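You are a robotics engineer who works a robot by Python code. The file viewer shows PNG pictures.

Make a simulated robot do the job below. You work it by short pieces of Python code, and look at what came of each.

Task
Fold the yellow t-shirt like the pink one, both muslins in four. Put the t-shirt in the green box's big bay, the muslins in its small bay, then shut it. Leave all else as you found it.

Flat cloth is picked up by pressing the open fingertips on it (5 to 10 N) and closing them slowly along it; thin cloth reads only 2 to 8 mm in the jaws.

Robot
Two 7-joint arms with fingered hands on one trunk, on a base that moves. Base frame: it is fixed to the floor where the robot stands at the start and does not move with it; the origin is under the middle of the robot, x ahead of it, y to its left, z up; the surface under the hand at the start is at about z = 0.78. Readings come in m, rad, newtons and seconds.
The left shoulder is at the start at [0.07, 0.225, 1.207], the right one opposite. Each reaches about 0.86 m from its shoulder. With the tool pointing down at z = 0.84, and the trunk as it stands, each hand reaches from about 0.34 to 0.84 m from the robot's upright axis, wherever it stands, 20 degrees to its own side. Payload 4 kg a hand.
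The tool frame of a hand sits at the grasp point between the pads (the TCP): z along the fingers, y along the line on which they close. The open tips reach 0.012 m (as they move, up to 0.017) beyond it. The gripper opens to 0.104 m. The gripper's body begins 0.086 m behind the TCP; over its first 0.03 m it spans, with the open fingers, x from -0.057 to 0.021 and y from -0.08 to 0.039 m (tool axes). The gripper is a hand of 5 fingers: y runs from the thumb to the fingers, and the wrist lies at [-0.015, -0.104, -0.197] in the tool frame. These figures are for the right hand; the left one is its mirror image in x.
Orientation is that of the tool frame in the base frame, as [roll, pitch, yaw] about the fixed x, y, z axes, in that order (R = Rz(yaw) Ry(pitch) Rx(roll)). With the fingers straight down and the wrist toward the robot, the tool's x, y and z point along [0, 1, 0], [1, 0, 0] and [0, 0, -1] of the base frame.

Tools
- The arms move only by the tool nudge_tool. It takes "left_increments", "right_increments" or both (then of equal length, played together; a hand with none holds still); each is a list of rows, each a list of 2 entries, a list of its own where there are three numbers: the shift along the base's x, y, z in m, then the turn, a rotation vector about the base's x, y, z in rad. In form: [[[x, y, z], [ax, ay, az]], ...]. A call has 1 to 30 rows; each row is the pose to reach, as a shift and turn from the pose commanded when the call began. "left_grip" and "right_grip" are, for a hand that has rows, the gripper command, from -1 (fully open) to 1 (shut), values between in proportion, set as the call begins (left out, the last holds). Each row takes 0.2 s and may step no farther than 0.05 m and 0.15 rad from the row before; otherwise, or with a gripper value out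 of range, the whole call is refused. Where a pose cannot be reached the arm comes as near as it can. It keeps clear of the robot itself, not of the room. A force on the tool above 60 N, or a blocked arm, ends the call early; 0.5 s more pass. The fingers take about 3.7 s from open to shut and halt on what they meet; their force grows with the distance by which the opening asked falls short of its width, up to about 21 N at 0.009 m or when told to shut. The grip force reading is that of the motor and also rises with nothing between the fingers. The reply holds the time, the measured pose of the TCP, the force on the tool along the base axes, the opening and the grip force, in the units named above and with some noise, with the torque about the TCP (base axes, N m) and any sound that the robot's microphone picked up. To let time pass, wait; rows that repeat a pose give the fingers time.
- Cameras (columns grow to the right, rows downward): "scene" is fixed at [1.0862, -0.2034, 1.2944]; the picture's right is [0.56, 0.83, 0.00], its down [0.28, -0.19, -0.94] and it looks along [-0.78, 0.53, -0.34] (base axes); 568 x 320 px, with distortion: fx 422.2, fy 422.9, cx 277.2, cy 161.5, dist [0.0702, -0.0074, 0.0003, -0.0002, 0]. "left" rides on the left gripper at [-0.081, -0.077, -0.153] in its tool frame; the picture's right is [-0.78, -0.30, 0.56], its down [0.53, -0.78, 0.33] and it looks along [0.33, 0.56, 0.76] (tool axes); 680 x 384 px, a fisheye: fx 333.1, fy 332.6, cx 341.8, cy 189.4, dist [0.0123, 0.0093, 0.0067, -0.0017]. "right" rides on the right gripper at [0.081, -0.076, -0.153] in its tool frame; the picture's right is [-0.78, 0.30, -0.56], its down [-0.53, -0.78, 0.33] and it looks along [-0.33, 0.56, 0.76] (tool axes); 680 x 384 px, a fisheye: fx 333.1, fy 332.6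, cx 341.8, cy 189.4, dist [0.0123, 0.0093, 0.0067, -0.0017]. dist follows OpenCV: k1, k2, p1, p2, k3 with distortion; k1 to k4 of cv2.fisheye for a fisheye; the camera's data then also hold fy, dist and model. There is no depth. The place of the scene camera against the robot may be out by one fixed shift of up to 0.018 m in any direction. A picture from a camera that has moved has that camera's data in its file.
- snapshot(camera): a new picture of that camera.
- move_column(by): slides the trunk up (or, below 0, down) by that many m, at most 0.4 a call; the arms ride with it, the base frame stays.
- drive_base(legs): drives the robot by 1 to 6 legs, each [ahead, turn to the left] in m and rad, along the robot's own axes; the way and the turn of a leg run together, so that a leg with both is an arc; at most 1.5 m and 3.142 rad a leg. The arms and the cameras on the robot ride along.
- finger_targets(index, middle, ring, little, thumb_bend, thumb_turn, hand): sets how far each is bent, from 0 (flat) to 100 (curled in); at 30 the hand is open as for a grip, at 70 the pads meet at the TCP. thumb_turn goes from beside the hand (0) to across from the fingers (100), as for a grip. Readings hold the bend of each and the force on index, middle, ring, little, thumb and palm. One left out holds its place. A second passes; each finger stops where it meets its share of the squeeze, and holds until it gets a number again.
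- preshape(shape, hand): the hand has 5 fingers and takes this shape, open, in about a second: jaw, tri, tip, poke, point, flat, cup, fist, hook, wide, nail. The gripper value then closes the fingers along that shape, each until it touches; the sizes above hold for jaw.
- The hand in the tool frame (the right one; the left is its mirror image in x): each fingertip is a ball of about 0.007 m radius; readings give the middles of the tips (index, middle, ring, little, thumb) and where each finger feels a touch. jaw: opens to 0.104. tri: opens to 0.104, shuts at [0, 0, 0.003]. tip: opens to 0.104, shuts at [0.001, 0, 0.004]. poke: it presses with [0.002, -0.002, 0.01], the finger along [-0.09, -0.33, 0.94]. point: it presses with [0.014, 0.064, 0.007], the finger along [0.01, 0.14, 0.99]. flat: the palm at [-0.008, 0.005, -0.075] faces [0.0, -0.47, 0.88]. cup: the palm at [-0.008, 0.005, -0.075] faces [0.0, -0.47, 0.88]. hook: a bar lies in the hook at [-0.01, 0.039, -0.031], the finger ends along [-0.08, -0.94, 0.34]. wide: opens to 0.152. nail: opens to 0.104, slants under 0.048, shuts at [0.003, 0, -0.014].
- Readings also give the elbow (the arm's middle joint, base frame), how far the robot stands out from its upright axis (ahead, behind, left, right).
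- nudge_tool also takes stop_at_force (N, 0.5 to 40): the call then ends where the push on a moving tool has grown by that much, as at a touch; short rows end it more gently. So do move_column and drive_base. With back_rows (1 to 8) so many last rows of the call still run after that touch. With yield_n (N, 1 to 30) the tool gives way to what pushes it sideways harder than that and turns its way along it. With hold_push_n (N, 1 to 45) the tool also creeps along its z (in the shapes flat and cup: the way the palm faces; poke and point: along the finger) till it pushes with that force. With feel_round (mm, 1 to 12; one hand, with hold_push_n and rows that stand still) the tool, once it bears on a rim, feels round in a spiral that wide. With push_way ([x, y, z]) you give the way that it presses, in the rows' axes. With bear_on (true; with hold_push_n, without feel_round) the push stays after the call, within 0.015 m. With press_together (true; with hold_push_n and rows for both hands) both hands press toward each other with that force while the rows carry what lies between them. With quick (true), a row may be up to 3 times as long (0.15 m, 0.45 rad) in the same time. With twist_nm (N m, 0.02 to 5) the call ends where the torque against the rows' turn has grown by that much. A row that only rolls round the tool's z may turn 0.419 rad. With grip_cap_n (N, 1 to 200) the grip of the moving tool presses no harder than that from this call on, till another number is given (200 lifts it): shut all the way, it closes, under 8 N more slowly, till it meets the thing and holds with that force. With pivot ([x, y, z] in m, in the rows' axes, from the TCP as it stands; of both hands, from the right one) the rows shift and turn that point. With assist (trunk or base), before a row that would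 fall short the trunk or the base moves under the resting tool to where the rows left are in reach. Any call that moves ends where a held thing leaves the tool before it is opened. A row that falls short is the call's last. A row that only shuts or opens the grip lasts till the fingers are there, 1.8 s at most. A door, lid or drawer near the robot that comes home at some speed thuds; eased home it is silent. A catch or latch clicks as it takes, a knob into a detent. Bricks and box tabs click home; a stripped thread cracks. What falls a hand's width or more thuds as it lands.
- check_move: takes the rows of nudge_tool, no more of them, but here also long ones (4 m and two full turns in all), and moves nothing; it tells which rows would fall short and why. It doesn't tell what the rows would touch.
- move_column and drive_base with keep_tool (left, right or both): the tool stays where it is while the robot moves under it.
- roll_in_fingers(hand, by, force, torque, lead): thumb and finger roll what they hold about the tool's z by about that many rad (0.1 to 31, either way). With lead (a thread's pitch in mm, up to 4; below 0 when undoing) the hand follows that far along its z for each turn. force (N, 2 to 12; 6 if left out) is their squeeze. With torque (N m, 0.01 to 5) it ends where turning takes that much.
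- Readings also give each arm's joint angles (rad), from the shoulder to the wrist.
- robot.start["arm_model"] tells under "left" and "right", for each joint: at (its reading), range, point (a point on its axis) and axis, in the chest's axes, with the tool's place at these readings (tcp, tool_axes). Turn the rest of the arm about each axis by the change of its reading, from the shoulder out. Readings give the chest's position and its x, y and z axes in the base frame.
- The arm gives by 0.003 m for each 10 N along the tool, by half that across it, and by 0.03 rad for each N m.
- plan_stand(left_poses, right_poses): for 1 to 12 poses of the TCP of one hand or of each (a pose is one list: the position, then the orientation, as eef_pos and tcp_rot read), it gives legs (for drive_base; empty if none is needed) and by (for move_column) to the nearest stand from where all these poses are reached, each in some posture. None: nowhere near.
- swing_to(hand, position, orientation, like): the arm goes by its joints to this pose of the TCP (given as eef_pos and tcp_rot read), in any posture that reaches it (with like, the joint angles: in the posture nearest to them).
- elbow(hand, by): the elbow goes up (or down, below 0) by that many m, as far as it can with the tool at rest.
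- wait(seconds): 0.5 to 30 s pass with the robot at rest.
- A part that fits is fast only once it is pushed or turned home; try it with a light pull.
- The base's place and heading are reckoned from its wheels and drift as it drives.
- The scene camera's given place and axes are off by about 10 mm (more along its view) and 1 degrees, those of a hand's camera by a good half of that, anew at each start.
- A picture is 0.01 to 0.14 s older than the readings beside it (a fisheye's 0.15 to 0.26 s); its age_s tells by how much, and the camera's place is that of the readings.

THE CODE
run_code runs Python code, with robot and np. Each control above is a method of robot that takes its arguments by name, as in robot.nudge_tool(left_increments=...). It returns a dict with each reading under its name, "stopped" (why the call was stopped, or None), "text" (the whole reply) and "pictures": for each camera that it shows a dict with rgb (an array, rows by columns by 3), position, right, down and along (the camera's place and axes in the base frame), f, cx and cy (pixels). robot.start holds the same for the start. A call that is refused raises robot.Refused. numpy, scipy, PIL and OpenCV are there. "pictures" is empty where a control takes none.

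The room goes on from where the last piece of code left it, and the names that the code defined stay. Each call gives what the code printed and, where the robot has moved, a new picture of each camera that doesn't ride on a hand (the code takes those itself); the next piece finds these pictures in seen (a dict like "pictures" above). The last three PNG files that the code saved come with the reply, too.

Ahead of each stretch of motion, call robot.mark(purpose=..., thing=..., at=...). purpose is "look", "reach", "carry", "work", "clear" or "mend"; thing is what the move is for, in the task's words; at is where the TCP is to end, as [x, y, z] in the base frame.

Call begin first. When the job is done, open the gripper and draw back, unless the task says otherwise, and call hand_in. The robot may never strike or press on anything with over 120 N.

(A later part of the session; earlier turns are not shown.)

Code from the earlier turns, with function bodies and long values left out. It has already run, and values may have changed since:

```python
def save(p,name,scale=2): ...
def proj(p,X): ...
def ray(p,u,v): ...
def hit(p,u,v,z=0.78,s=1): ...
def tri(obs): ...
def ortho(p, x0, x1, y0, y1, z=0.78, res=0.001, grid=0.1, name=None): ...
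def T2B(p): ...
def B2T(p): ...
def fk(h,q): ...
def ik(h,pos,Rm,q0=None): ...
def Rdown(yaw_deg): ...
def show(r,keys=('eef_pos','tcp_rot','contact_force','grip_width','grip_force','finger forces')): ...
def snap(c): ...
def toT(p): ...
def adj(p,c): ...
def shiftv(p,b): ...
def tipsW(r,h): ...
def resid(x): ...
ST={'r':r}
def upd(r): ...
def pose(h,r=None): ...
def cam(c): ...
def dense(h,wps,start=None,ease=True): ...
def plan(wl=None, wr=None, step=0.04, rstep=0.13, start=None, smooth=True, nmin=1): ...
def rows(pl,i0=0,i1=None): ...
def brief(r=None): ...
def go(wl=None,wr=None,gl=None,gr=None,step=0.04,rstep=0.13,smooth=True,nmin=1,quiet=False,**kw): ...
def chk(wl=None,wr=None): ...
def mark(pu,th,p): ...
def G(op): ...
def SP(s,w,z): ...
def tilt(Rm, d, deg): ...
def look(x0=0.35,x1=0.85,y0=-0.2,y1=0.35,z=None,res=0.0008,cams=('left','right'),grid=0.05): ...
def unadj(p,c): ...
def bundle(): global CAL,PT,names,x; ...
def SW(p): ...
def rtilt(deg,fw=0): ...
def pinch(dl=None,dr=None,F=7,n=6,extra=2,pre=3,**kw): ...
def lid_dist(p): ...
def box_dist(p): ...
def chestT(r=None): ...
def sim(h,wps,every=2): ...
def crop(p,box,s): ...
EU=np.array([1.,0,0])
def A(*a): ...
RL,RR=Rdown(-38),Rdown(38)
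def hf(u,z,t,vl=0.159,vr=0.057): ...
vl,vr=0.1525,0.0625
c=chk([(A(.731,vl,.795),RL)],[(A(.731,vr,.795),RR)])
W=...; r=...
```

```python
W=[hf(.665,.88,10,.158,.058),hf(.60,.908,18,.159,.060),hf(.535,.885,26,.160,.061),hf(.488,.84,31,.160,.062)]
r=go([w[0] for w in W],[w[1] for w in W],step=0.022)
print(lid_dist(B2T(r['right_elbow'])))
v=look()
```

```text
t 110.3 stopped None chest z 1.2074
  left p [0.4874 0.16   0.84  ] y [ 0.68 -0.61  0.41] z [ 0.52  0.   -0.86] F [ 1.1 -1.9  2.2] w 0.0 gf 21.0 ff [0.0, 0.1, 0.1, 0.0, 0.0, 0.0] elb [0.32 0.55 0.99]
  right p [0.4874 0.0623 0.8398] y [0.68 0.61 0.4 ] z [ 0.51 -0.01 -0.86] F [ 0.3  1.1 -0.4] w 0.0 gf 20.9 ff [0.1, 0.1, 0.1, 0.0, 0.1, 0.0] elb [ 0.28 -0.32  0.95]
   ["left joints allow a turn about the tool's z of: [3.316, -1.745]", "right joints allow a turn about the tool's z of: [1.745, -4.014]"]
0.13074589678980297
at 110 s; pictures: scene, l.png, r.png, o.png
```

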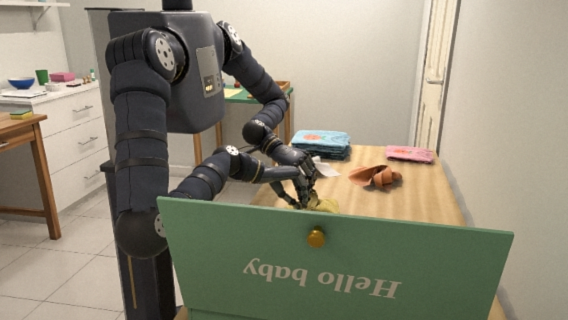

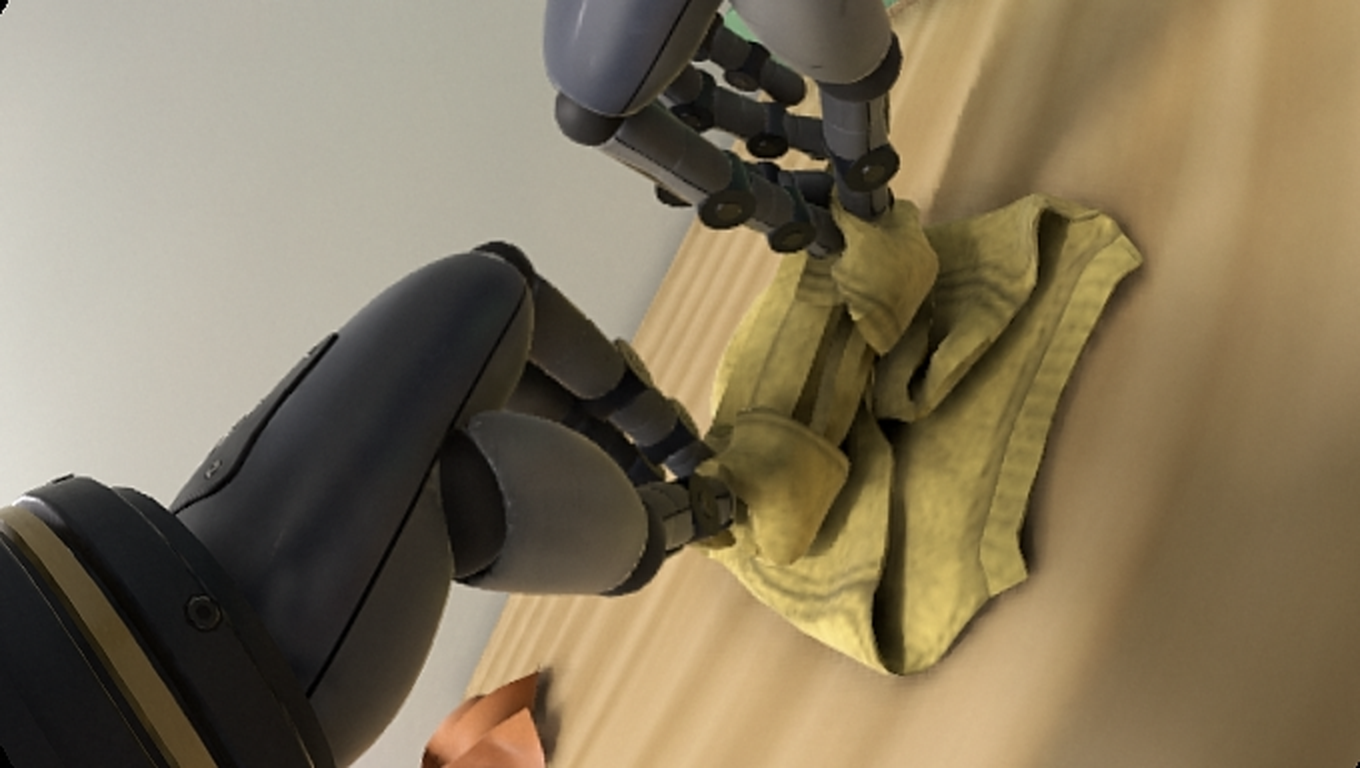

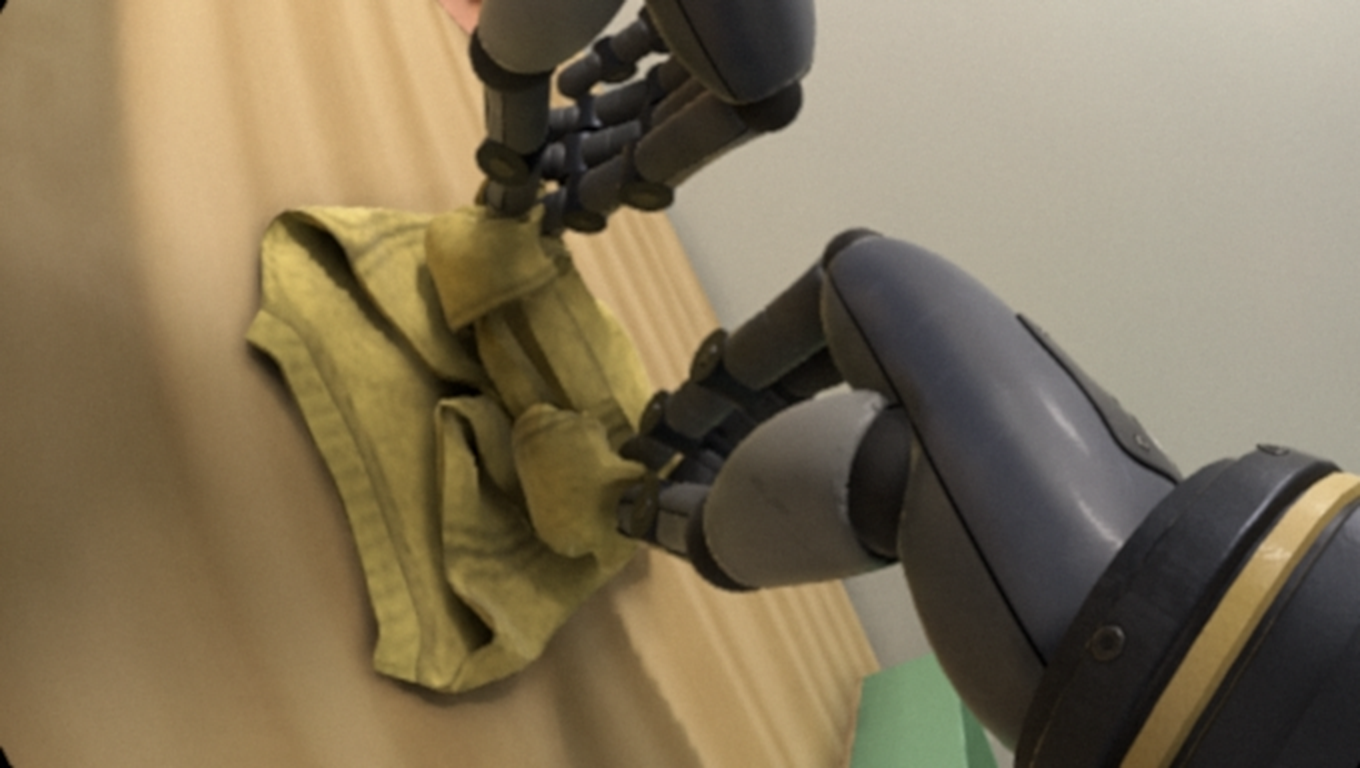

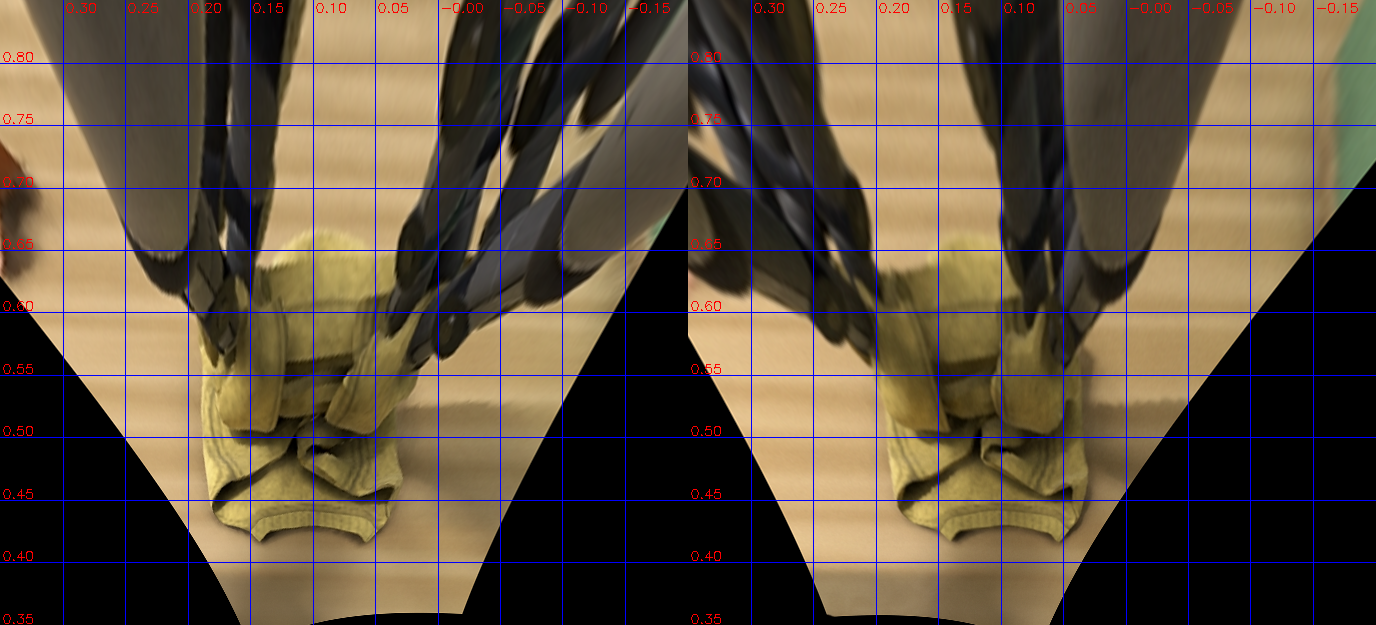

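```python
W=[hf(.472,.82,42,.162,.062)]
c=chk([w[0] for w in W],[w[1] for w in W])
r=go([w[0] for w in W],[w[1] for w in W],step=0.01,rstep=0.06)
mark('clear','yellow t-shirt',[0.46,0.11,0.90])
W=[hf(.464,.828,42,.166,.058)]
r=go([w[0] for w in W],[w[1] for w in W],gl=G(0.034),gr=G(0.034),nmin=6,quiet=True)
v=look()
```

```text
every row is in reach
left fingertips at the last pose, as now bent (base frame): [[0.249, 0.441, 0.821], [0.236, 0.454, 0.822], [0.231, 0.464, 0.831], [0.224, 0.473, 0.847], [0.237, 0.441, 0.816]]
right fingertips at the last pose, as now bent (base frame): [[0.301, 0.377, 0.818], [0.315, 0.371, 0.825], [0.328, 0.359, 0.832], [0.336, 0.351, 0.848], [0.306, 0.362, 0.814]]
t 111.7 stopped None chest z 1.2071
  left p [0.4726 0.1623 0.8195] y [ 0.59 -0.61  0.53] z [ 0.67  0.   -0.74] F [ 0.5 -1.4  2.5] w 0.0 gf 21.1 ff [0.0, 0.0, 0.1, 0.1, 0.1, 0.0] elb [0.29 0.54 0.98]
  right p [0.472  0.0624 0.8205] y [0.58 0.62 0.53] z [ 0.67  0.   -0.74] F [ 0.5  0.7 -2. ] w 0.0 gf 20.8 ff [0.0, 0.1, 0.0, 0.0, 0.1, 0.0] elb [ 0.25 -0.32  0.94]
   ["left joints allow a turn about the tool's z of: [3.142, -1.745]", "right joints allow a turn about the tool's z of: [1.745, -3.665]"]
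at 113 s; pictures: scene, l.png, r.png, o.png
```

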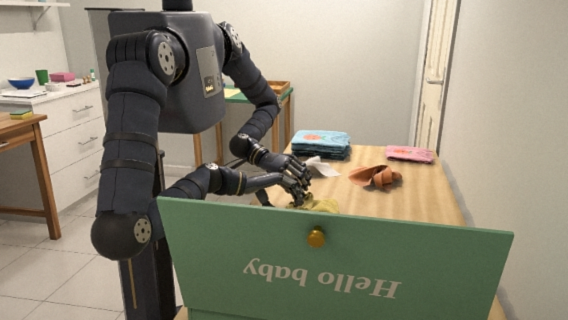

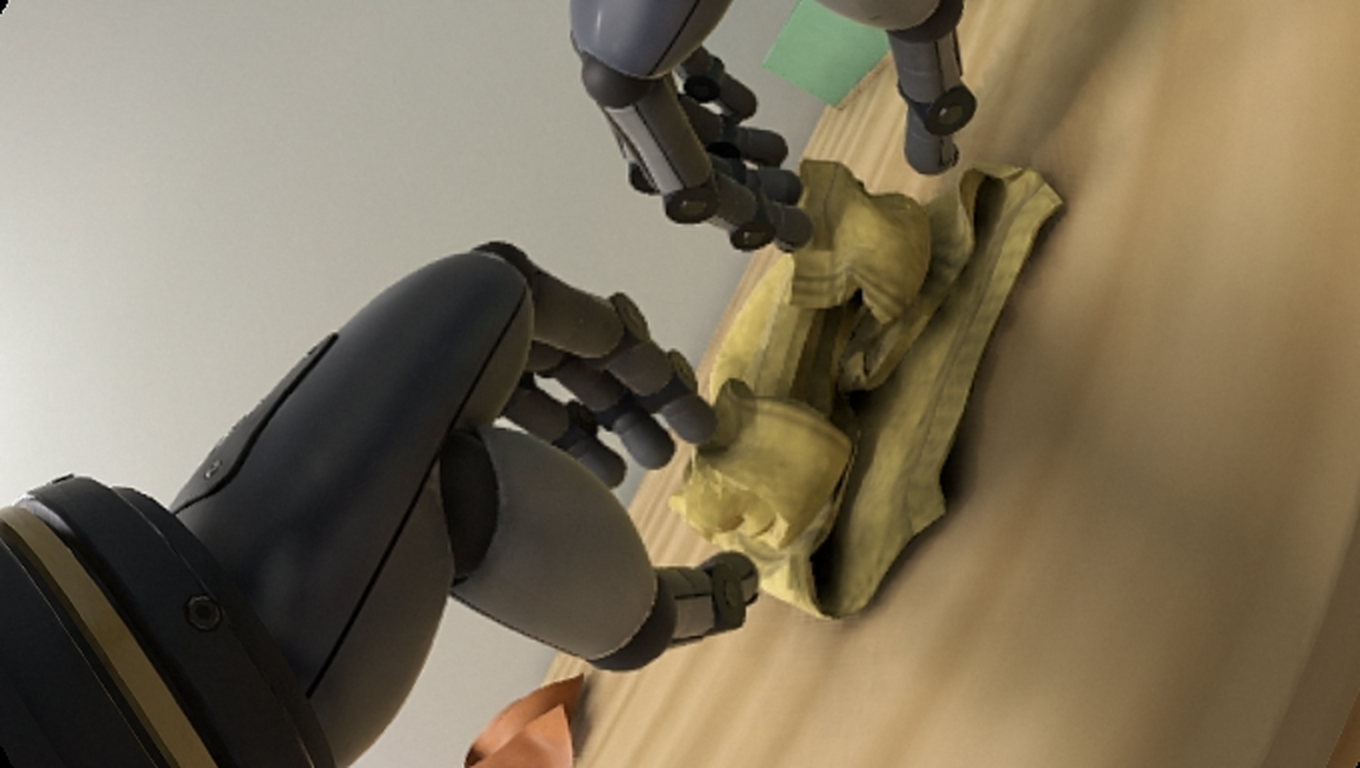

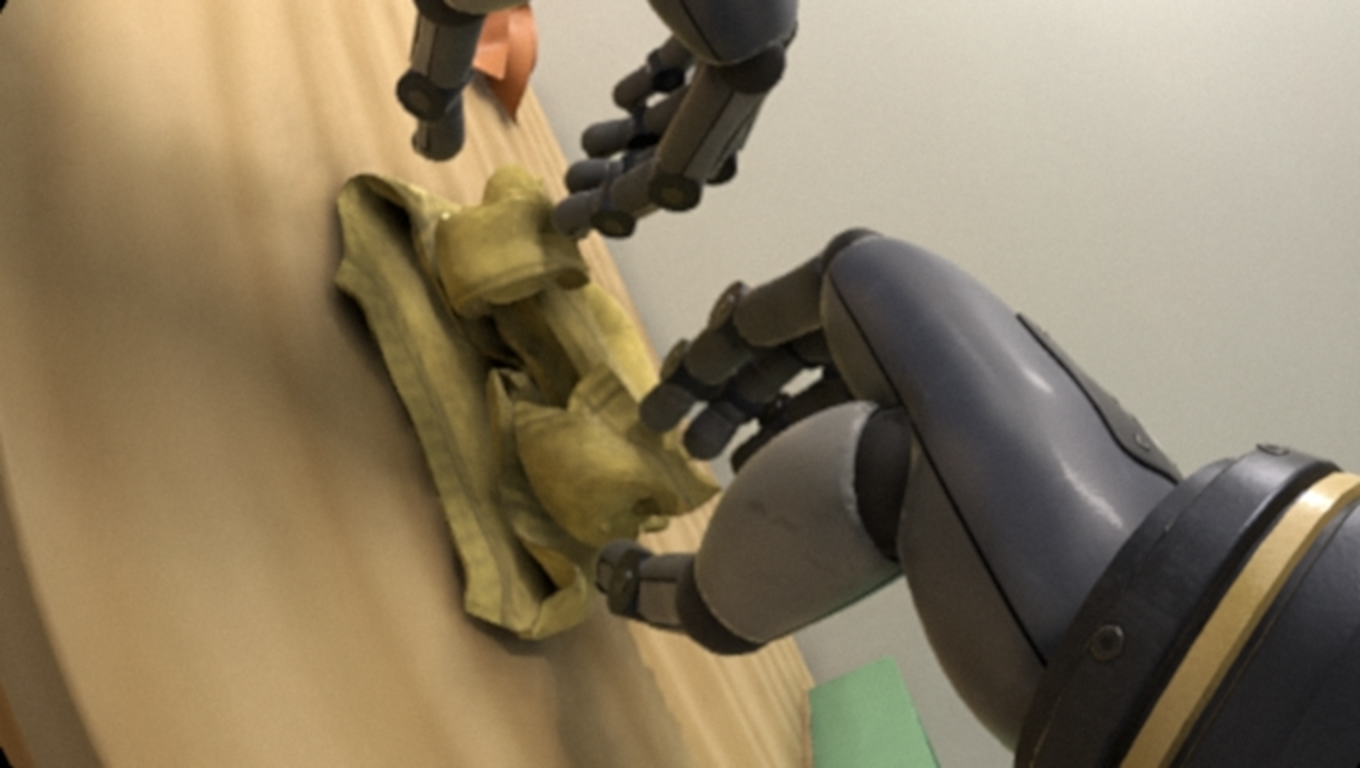

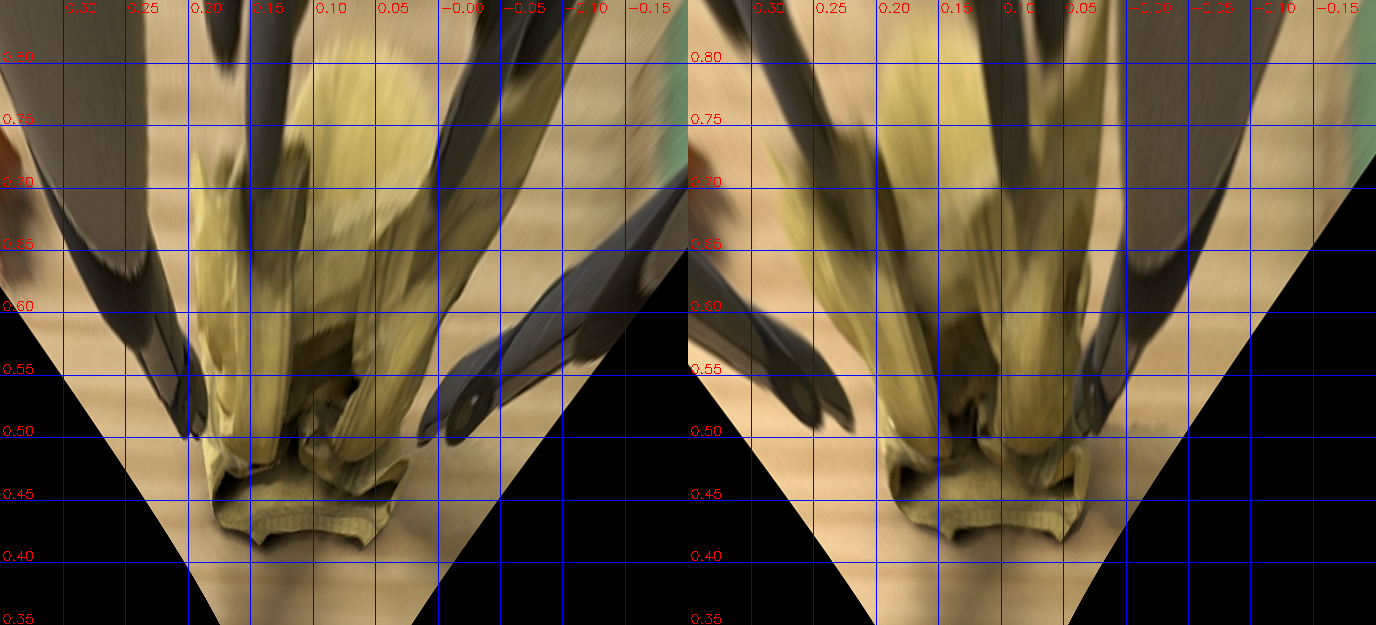

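```python
for n,a,b in [('R corner',(802,160),(720,487)),('R flap inner',(792,305),(607,367)),('L flap inner',(735,380),(588,282)),('L corner',(670,503),(515,167)),('R bend',(880,322),(513,402)),('L bend',(850,445),(455,310)),('top',(735,325),(620,310))]:
    print(n,tri([(v['left'],*a,2),(v['right'],*b,2)]))
for h in ['left','right']: print(tipsW(ST['r'],h))
```

```text
R corner (array([0.4942, 0.0485, 0.8378]), [0.0011238382199513942, 0.001123838219951506])
R flap inner (array([0.4874, 0.0991, 0.8216]), [0.001844140594805536, 0.0018441405948055618])
L flap inner (array([0.4934, 0.1289, 0.8266]), [0.0017240660776312085, 0.0017240660776313725])
L corner (array([0.4789, 0.1726, 0.827 ]), [0.0021553169423441294, 0.0021553169423443323])
R bend (array([0.4591, 0.0981, 0.8001]), [5.8966594793096446e-05, 5.8966594793250586e-05])
L bend (array([0.4659, 0.1337, 0.7908]), [0.0006746741720522618, 0.0006746741720523887])
top (array([0.4876, 0.1138, 0.8345]), [0.0007089825569604433, 0.0007089825569605223])
[[0.4788 0.1454 0.8349]
 [0.4857 0.159  0.8419]
 [0.4923 0.1722 0.8527]
 [0.492  0.1833 0.8686]
 [0.4529 0.1808 0.8124]]
[[0.4782 0.0775 0.8357]
 [0.4854 0.0644 0.8427]
 [0.4899 0.0509 0.8521]
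 [0.4905 0.0406 0.8686]
 [0.4514 0.0422 0.8135]]
at 113 s; pictures: none, as the robot has not moved
```

```python
mark('work','yellow t-shirt, brush the hem flat',[0.42,0.11,0.82])
W=[hf(.472,.852,28,.167,.054),hf(.492,.852,8,.168,.05),hf(.492,.826,0,.168,.05),hf(.46,.821,0,.168,.05),hf(.422,.816,0,.168,.05),hf(.412,.835,0,.17,.048)]
c=chk([w[0] for w in W],[w[1] for w in W]); sim('right',[w[1] for w in W])
if 'every row' in c['text']:
    r=go([w[0] for w in W],[w[1] for w in W],gl=G(0.06),gr=G(0.06),step=0.012)
    v=look()
```

```text
left hand would fall short: row 6 (row 6: joint 4 at its end (1 is at the shoulder); short by 0.003 m and 0.0 rad; the last pose is in reach with the trunk moved by 0.05 m; with assist the robot looks for a place from which the rows are in reach)
left fingertips at the last pose, as now bent (base frame): [[0.211, 0.401, 0.831], [0.209, 0.418, 0.831], [0.209, 0.435, 0.835], [0.208, 0.45, 0.847], [0.161, 0.403, 0.832]]
right fingertips at the last pose, as now bent (base frame): [[0.267, 0.34, 0.831], [0.284, 0.337, 0.831], [0.3, 0.335, 0.835], [0.315, 0.334, 0.847], [0.265, 0.291, 0.832]]
0 tcp [0.464 0.058 0.828] elb [ 0.24 -0.33  0.95] wr [ 0.28 -0.02  0.93] lid 0.158 box 0.138 err 0.000
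2 tcp [0.473 0.054 0.852] elb [ 0.28 -0.33  0.96] wr [ 0.32 -0.02  0.99] lid 0.127 box 0.136 err 0.000
4 tcp [0.49  0.05  0.852] elb [ 0.32 -0.33  0.97] wr [ 0.38 -0.03  1.03] lid 0.104 box 0.123 err 0.000
6 tcp [0.484 0.05  0.824] elb [ 0.33 -0.32  0.98] wr [ 0.41 -0.03  1.02] lid 0.102 box 0.122 err 0.000
8 tcp [0.412 0.048 0.835] elb [ 0.3  -0.32  0.96] wr [ 0.34 -0.02  1.03] lid 0.119 box 0.126 err 0.007
at 113 s; pictures: scene
```

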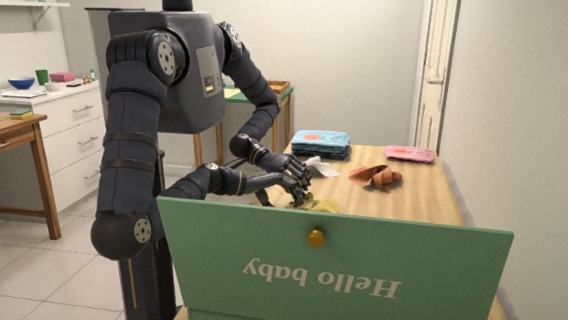

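```python
W=[hf(.472,.852,28,.167,.054),hf(.492,.852,8,.168,.05),hf(.492,.826,0,.168,.05),hf(.46,.821,0,.168,.05),hf(.423,.816,0,.168,.05),hf(.426,.84,0,.175,.046)]
wl=[w[0] for w in W]+[(A(.47,.21,.885),Rdown(-45))]; wr=[w[1] for w in W]+[(A(.47,.045,.875),Rdown(35))]
c=chk(wl,wr); sim('right',wr)
if 'every row' in c['text']:
    r=go(wl,wr,gl=G(0.06),gr=G(0.06),step=0.013)
    v=look(0.38,0.68,-0.04,0.26,res=0.0004,z=0.80,grid=0.02)
```

```text
every row is in reach
left fingertips at the last pose, as now bent (base frame): [[0.225, 0.467, 0.881], [0.226, 0.484, 0.881], [0.228, 0.5, 0.885], [0.229, 0.515, 0.897], [0.177, 0.474, 0.882]]
right fingertips at the last pose, as now bent (base frame): [[0.313, 0.377, 0.871], [0.33, 0.374, 0.871], [0.346, 0.37, 0.875], [0.361, 0.369, 0.887], [0.309, 0.328, 0.872]]
0 tcp [0.464 0.058 0.828] elb [ 0.24 -0.33  0.95] wr [ 0.28 -0.02  0.93] lid 0.158 box 0.138 err 0.000
2 tcp [0.472 0.054 0.852] elb [ 0.28 -0.33  0.95] wr [ 0.31 -0.02  0.99] lid 0.129 box 0.137 err 0.000
4 tcp [0.489 0.051 0.852] elb [ 0.32 -0.33  0.97] wr [ 0.37 -0.03  1.03] lid 0.106 box 0.123 err 0.000
6 tcp [0.492 0.05  0.826] elb [ 0.34 -0.32  0.98] wr [ 0.42 -0.03  1.02] lid 0.102 box 0.122 err 0.000
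8 tcp [0.423 0.05  0.818] elb [ 0.3  -0.33  0.96] wr [ 0.35 -0.03  1.02] lid 0.114 box 0.128 err 0.000
10 tcp [0.47  0.045 0.875] elb [ 0.34 -0.32  0.97] wr [ 0.39 -0.03  1.07] lid 0.105 box 0.117 err 0.000
t 116.9 stopped None chest z 1.2067
  left p [0.4274 0.1769 0.8419] y [ 0.78 -0.62  0.  ] z [ 0.  0. -1.] F [0.3 0.2 2.8] w 0.0589 gf 0.1 ff [0.0, 0.0, 0.0, 0.0, 0.0, 0.0] elb [0.34 0.56 1.03]
  right p [0.4276 0.0463 0.845 ] y [0.8  0.61 0.  ] z [ 0.  0. -1.] F [-1.7 -0.6  0.1] w 0.0602 gf 0.1 ff [0.1, 0.1, 0.0, 0.0, 0.0, 0.0] elb [ 0.31 -0.33  0.97]
   ['left hand out of reach, approached as far as the arm can: row 15 (row 15: joint 4 at its end (1 is at the shoulder); short by 0.005 m and 0.0 rad)', "left joints allow a turn about the tool's z of: [5.061, 0.0]", "right joints allow a turn about the tool's z of: [0.873, -4.887]"]
at 117 s; pictures: scene, l.png, r.png, o.png
```

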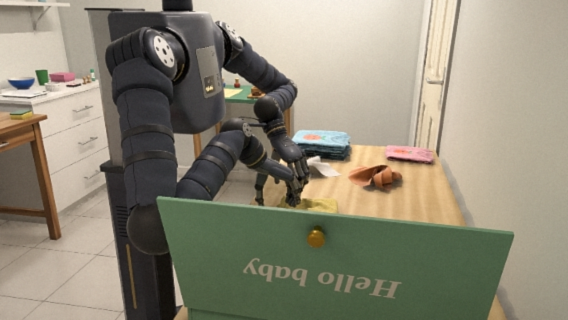

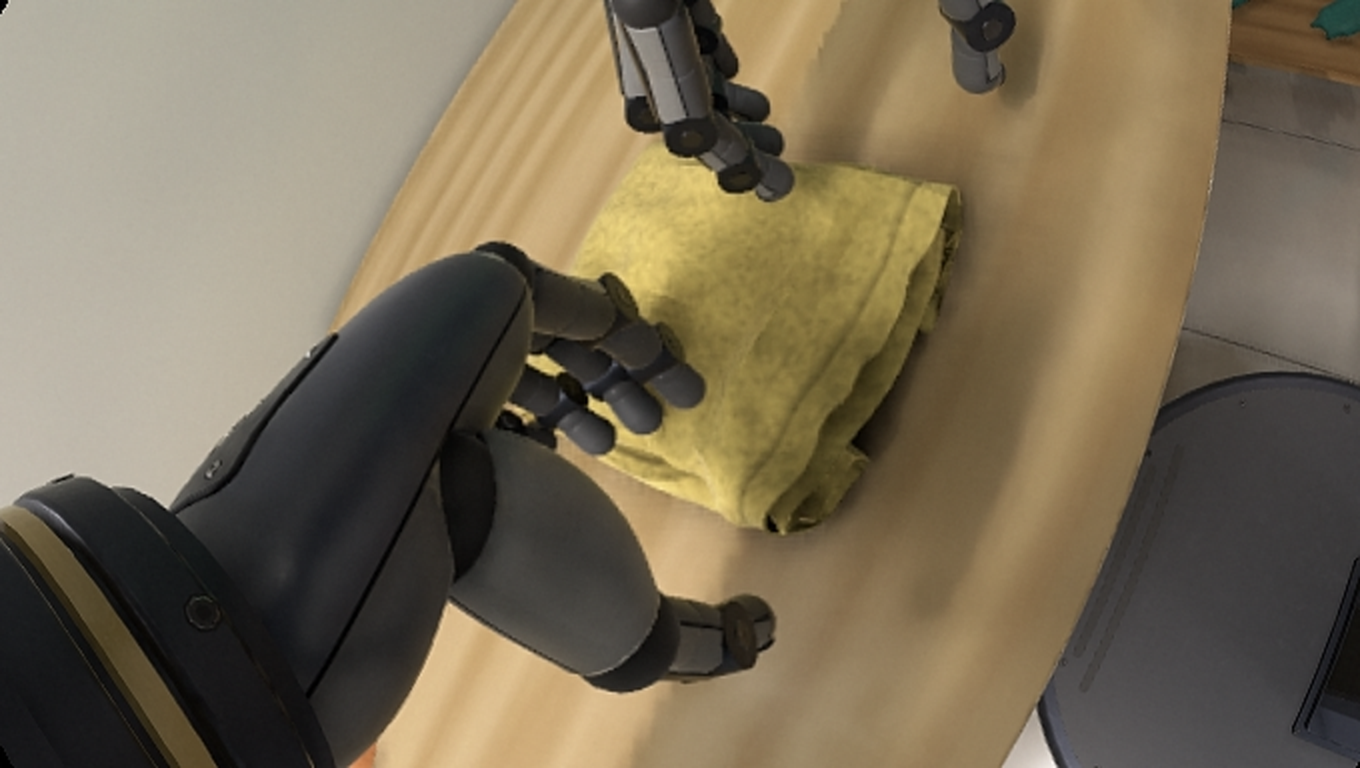

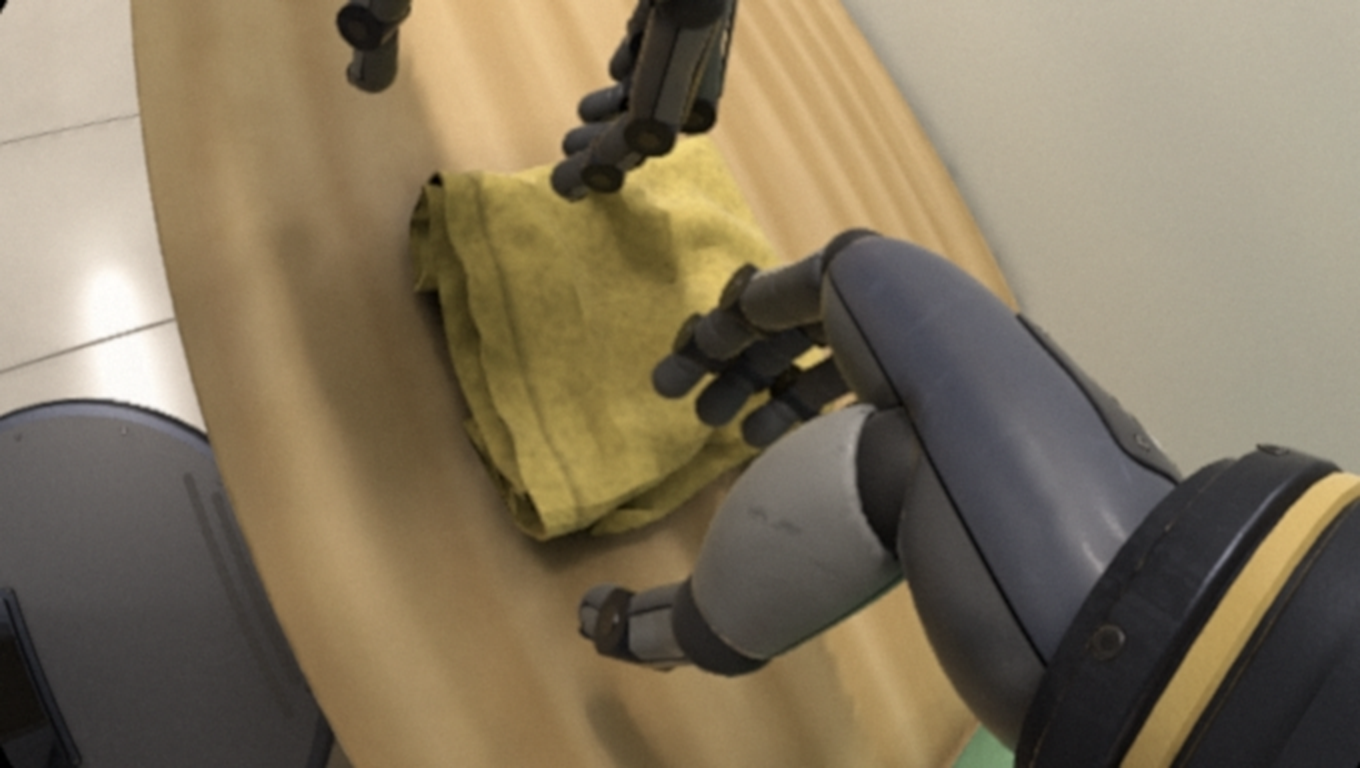

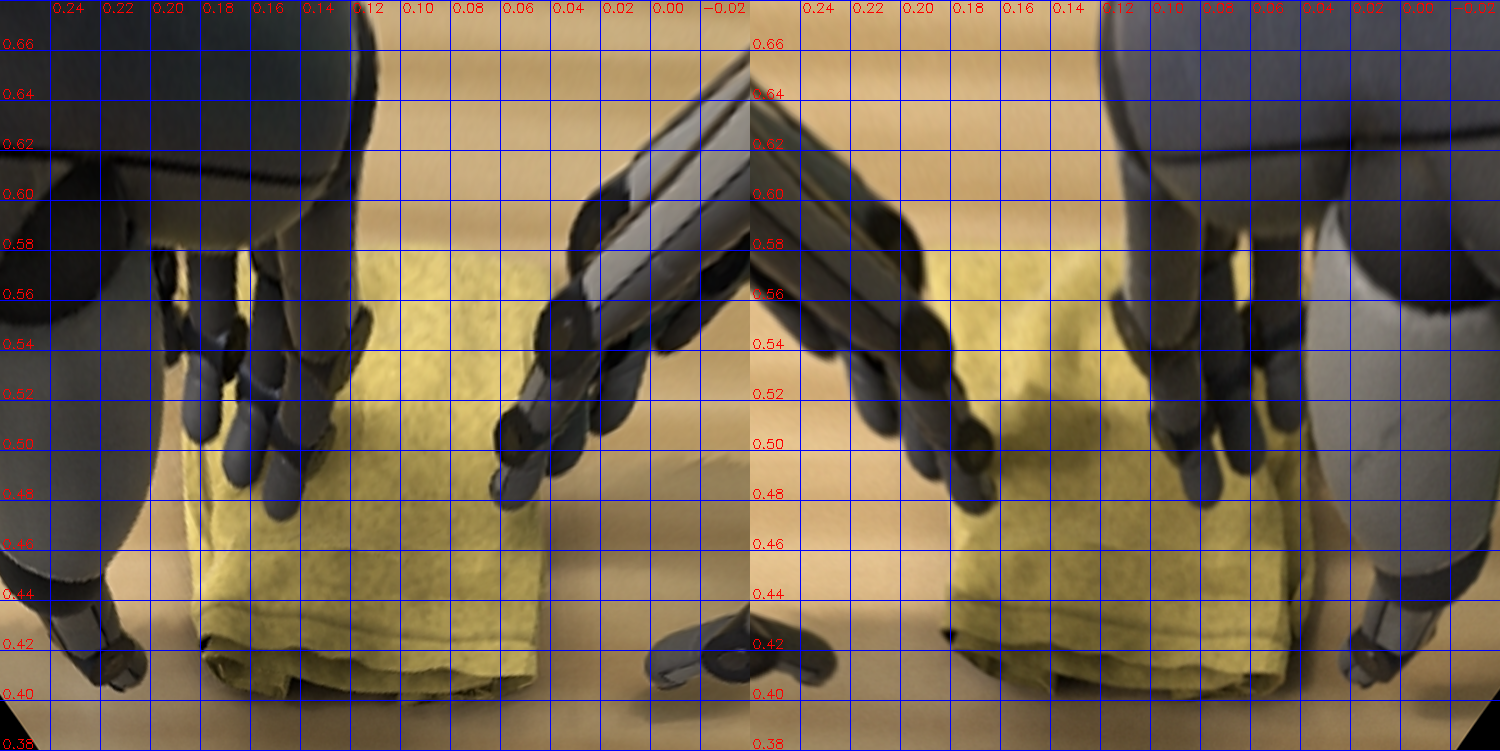

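```python
R0d=Rdown(0)
wr=[(A(.50,.08,.875),Rdown(20)),(A(.562,.118,.84),R0d),(A(.562,.118,.797),R0d),(A(.53,.118,.89),R0d),(A(.51,.11,1.0),R0d),(A(.53,0,1.07),R0d),(A(.585,-.265,1.06),R0d),(A(.595,-.265,.95),R0d),(A(.52,-.265,.90),R0d),(A(.455,-.265,.815),tilt(R0d,-EU,8))]
wl=[(A(.48,.25,.90),Rdown(-55)),(A(.53,.32,.97),Rdown(-70))]+[(A(.53,.32,.97),Rdown(-70))]*8
c=chk(wl,wr); sim('right',wr)
```

```text
every row is in reach
left fingertips at the last pose, as now bent (base frame): [[0.202, 0.572, 0.966], [0.21, 0.587, 0.966], [0.217, 0.602, 0.97], [0.226, 0.614, 0.982], [0.138, 0.612, 0.967]]
right fingertips at the last pose, as now bent (base frame): [[0.537, 0.145, 0.817], [0.549, 0.132, 0.817], [0.56, 0.12, 0.821], [0.571, 0.11, 0.833], [0.487, 0.09, 0.807]]
0 tcp [0.428 0.046 0.845] elb [ 0.31 -0.32  0.96] wr [ 0.36 -0.03  1.04] lid 0.112 box 0.122 err 0.005
2 tcp [0.486 0.073 0.874] elb [ 0.35 -0.26  0.94] wr [0.4  0.02 1.07] lid 0.141 box 0.086 err 0.000
4 tcp [0.539 0.103 0.865] elb [ 0.37 -0.21  0.93] wr [0.44 0.07 1.06] lid 0.189 box 0.072 err 0.000
6 tcp [0.562 0.118 0.821] elb [ 0.37 -0.18  0.92] wr [0.46 0.1  1.02] lid 0.211 box 0.063 err 0.000
8 tcp [0.549 0.118 0.83 ] elb [ 0.36 -0.18  0.92] wr [0.44 0.1  1.03] lid 0.211 box 0.063 err 0.000
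10 tcp [0.525 0.118 0.912] elb [ 0.3  -0.09  0.89] wr [0.42 0.1  1.11] lid 0.307 box 0.116 err 0.000
12 tcp [0.511 0.112 0.987] elb [ 0.25 -0.    0.91] wr [0.39 0.09 1.17] lid 0.391 box 0.208 err 0.010
14 tcp [0.515 0.078 1.04 ] elb [ 0.26 -0.    0.91] wr [0.38 0.05 1.19] lid 0.389 box 0.202 err 0.025
16 tcp [0.529 0.003 1.07 ] elb [ 0.3  -0.01  0.92] wr [0.41 0.01 1.2 ] lid 0.381 box 0.184 err 0.047
18 tcp [ 0.544 -0.077  1.069] elb [ 0.33 -0.01  0.92] wr [ 0.44 -0.06  1.21] lid 0.372 box 0.170 err 0.053
20 tcp [ 0.561 -0.171  1.068] elb [ 0.37 -0.02  0.94] wr [ 0.45 -0.15  1.21] lid 0.338 box 0.164 err 0.043
22 tcp [ 0.576 -0.244  1.064] elb [ 0.43 -0.03  0.99] wr [ 0.47 -0.22  1.22] lid 0.282 box 0.187 err 0.033
24 tcp [ 0.587 -0.265  1.054] elb [ 0.47 -0.03  1.04] wr [ 0.5  -0.27  1.23] lid 0.254 box 0.222 err 0.031
26 tcp [ 0.594 -0.265  0.97 ] elb [ 0.43 -0.03  0.99] wr [ 0.49 -0.28  1.16] lid 0.205 box 0.180 err 0.003
28 tcp [ 0.558 -0.265  0.921] elb [ 0.38 -0.03  0.95] wr [ 0.45 -0.28  1.12] lid 0.182 box 0.147 err 0.000
30 tcp [ 0.497 -0.265  0.876] elb [ 0.3  -0.03  0.91] wr [ 0.38 -0.28  1.07] lid 0.165 box 0.123 err 0.000
32 tcp [ 0.455 -0.265  0.815] elb [ 0.17 -0.03  0.89] wr [ 0.32 -0.28  1.  ] lid 0.151 box 0.142 err 0.000
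at 117 s; pictures: scene
```

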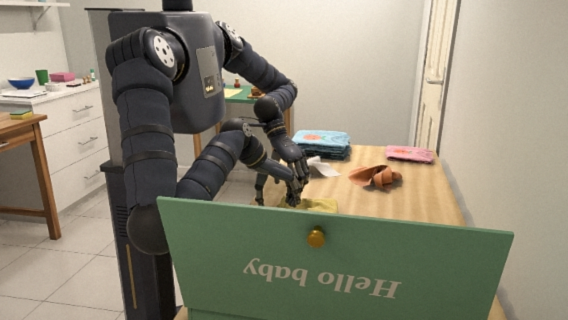

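```python
mark('reach','yellow t-shirt, folded, at its fold',[0.562,0.118,0.797])
r=go([(A(.47,.225,.88),Rdown(-50)),(A(.52,.31,.96),Rdown(-70))],[(A(.46,.06,.865),Rdown(32)),(A(.505,.085,.875),Rdown(22))],gr=G(0.04),step=0.035)
r=upd(robot.elbow(hand='right',by=0.22)); brief()
wr=wr[1:]
sim('right',wr)
v=look()
```

```text
t 118.7 stopped None chest z 1.2067
  left p [0.5198 0.3095 0.9605] y [ 0.34 -0.94 -0.  ] z [ 0.  0. -1.] F [ 1.4 -0.4 -0.9] w 0.0589 gf 0.1 ff [0.0, 0.0, 0.0, 0.0, 0.0, 0.0] elb [0.29 0.64 1.18]
  right p [0.5058 0.0843 0.8753] y [ 0.93  0.38 -0.01] z [-0. -0. -1.] F [-0.3 -1.9  0.6] w 0.04 gf 0.0 ff [0.0, 0.0, 0.0, 0.1, 0.0, 0.0] elb [ 0.37 -0.25  0.94]
   ["left joints allow a turn about the tool's z of: [3.142, -0.698]", "right joints allow a turn about the tool's z of: [0.524, -4.363]"]
t 120.7 stopped None chest z 1.2072
  left p [0.5199 0.3093 0.9604] y [ 0.34 -0.94 -0.  ] z [ 0.  0. -1.] F [ 1.2 -0.5  0.2] w 0.0589 gf 0.1 ff [0.1, 0.1, 0.1, 0.1, 0.0, 0.0] elb [0.29 0.64 1.18]
  right p [0.5056 0.0853 0.8757] y [ 0.93  0.38 -0.  ] z [-0.  0. -1.] F [-0.5  0.3  0.5] w 0.04 gf 0.1 ff [0.1, 0.0, 0.0, 0.0, 0.0, 0.0] elb [ 0.51 -0.25  1.17]
0 tcp [0.506 0.085 0.876] elb [ 0.51 -0.25  1.17] wr [0.42 0.03 1.07] lid 0.232 box 0.263 err 0.000
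2 tcp [0.552 0.112 0.861] elb [ 0.52 -0.21  1.15] wr [0.45 0.08 1.06] lid 0.262 box 0.262 err 0.000
4 tcp [0.562 0.118 0.811] elb [ 0.52 -0.18  1.12] wr [0.46 0.1  1.01] lid 0.272 box 0.231 err 0.000
6 tcp [0.547 0.118 0.837] elb [ 0.52 -0.18  1.13] wr [0.44 0.1  1.03] lid 0.275 box 0.246 err 0.000
8 tcp [0.523 0.117 0.919] elb [ 0.53 -0.18  1.17] wr [0.42 0.1  1.12] lid 0.288 box 0.296 err 0.000
10 tcp [0.51  0.111 0.991] elb [ 0.53 -0.19  1.21] wr [0.41 0.1  1.19] lid 0.302 box 0.342 err 0.000
12 tcp [0.516 0.073 1.043] elb [ 0.51 -0.24  1.24] wr [0.41 0.06 1.24] lid 0.280 box 0.360 err 0.000
14 tcp [ 0.53 -0.    1.07] elb [ 0.47 -0.32  1.24] wr [ 0.43 -0.02  1.27] lid 0.226 box 0.366 err 0.000
16 tcp [ 0.545 -0.082  1.069] elb [ 0.39 -0.4   1.23] wr [ 0.44 -0.1   1.27] lid 0.176 box 0.361 err 0.002
18 tcp [ 0.561 -0.174  1.067] elb [ 0.29 -0.45  1.22] wr [ 0.46 -0.19  1.26] lid 0.180 box 0.367 err 0.000
20 tcp [ 0.577 -0.246  1.064] elb [ 0.24 -0.46  1.21] wr [ 0.47 -0.26  1.26] lid 0.191 box 0.372 err 0.000
22 tcp [ 0.587 -0.265  1.052] elb [ 0.23 -0.46  1.21] wr [ 0.48 -0.28  1.25] lid 0.186 box 0.367 err 0.000
24 tcp [ 0.595 -0.265  0.968] elb [ 0.24 -0.46  1.2 ] wr [ 0.49 -0.28  1.17] lid 0.150 box 0.304 err 0.000
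26 tcp [ 0.557 -0.265  0.921] elb [ 0.21 -0.46  1.2 ] wr [ 0.45 -0.28  1.12] lid 0.138 box 0.256 err 0.000
28 tcp [ 0.496 -0.265  0.876] elb [ 0.17 -0.46  1.21] wr [ 0.38 -0.28  1.07] lid 0.143 box 0.206 err 0.000
30 tcp [ 0.455 -0.265  0.815] elb [ 0.18 -0.46  1.2 ] wr [ 0.32 -0.28  1.  ] lid 0.148 box 0.145 err 0.000
at 121 s; pictures: scene, l.png, r.png, o.png
```

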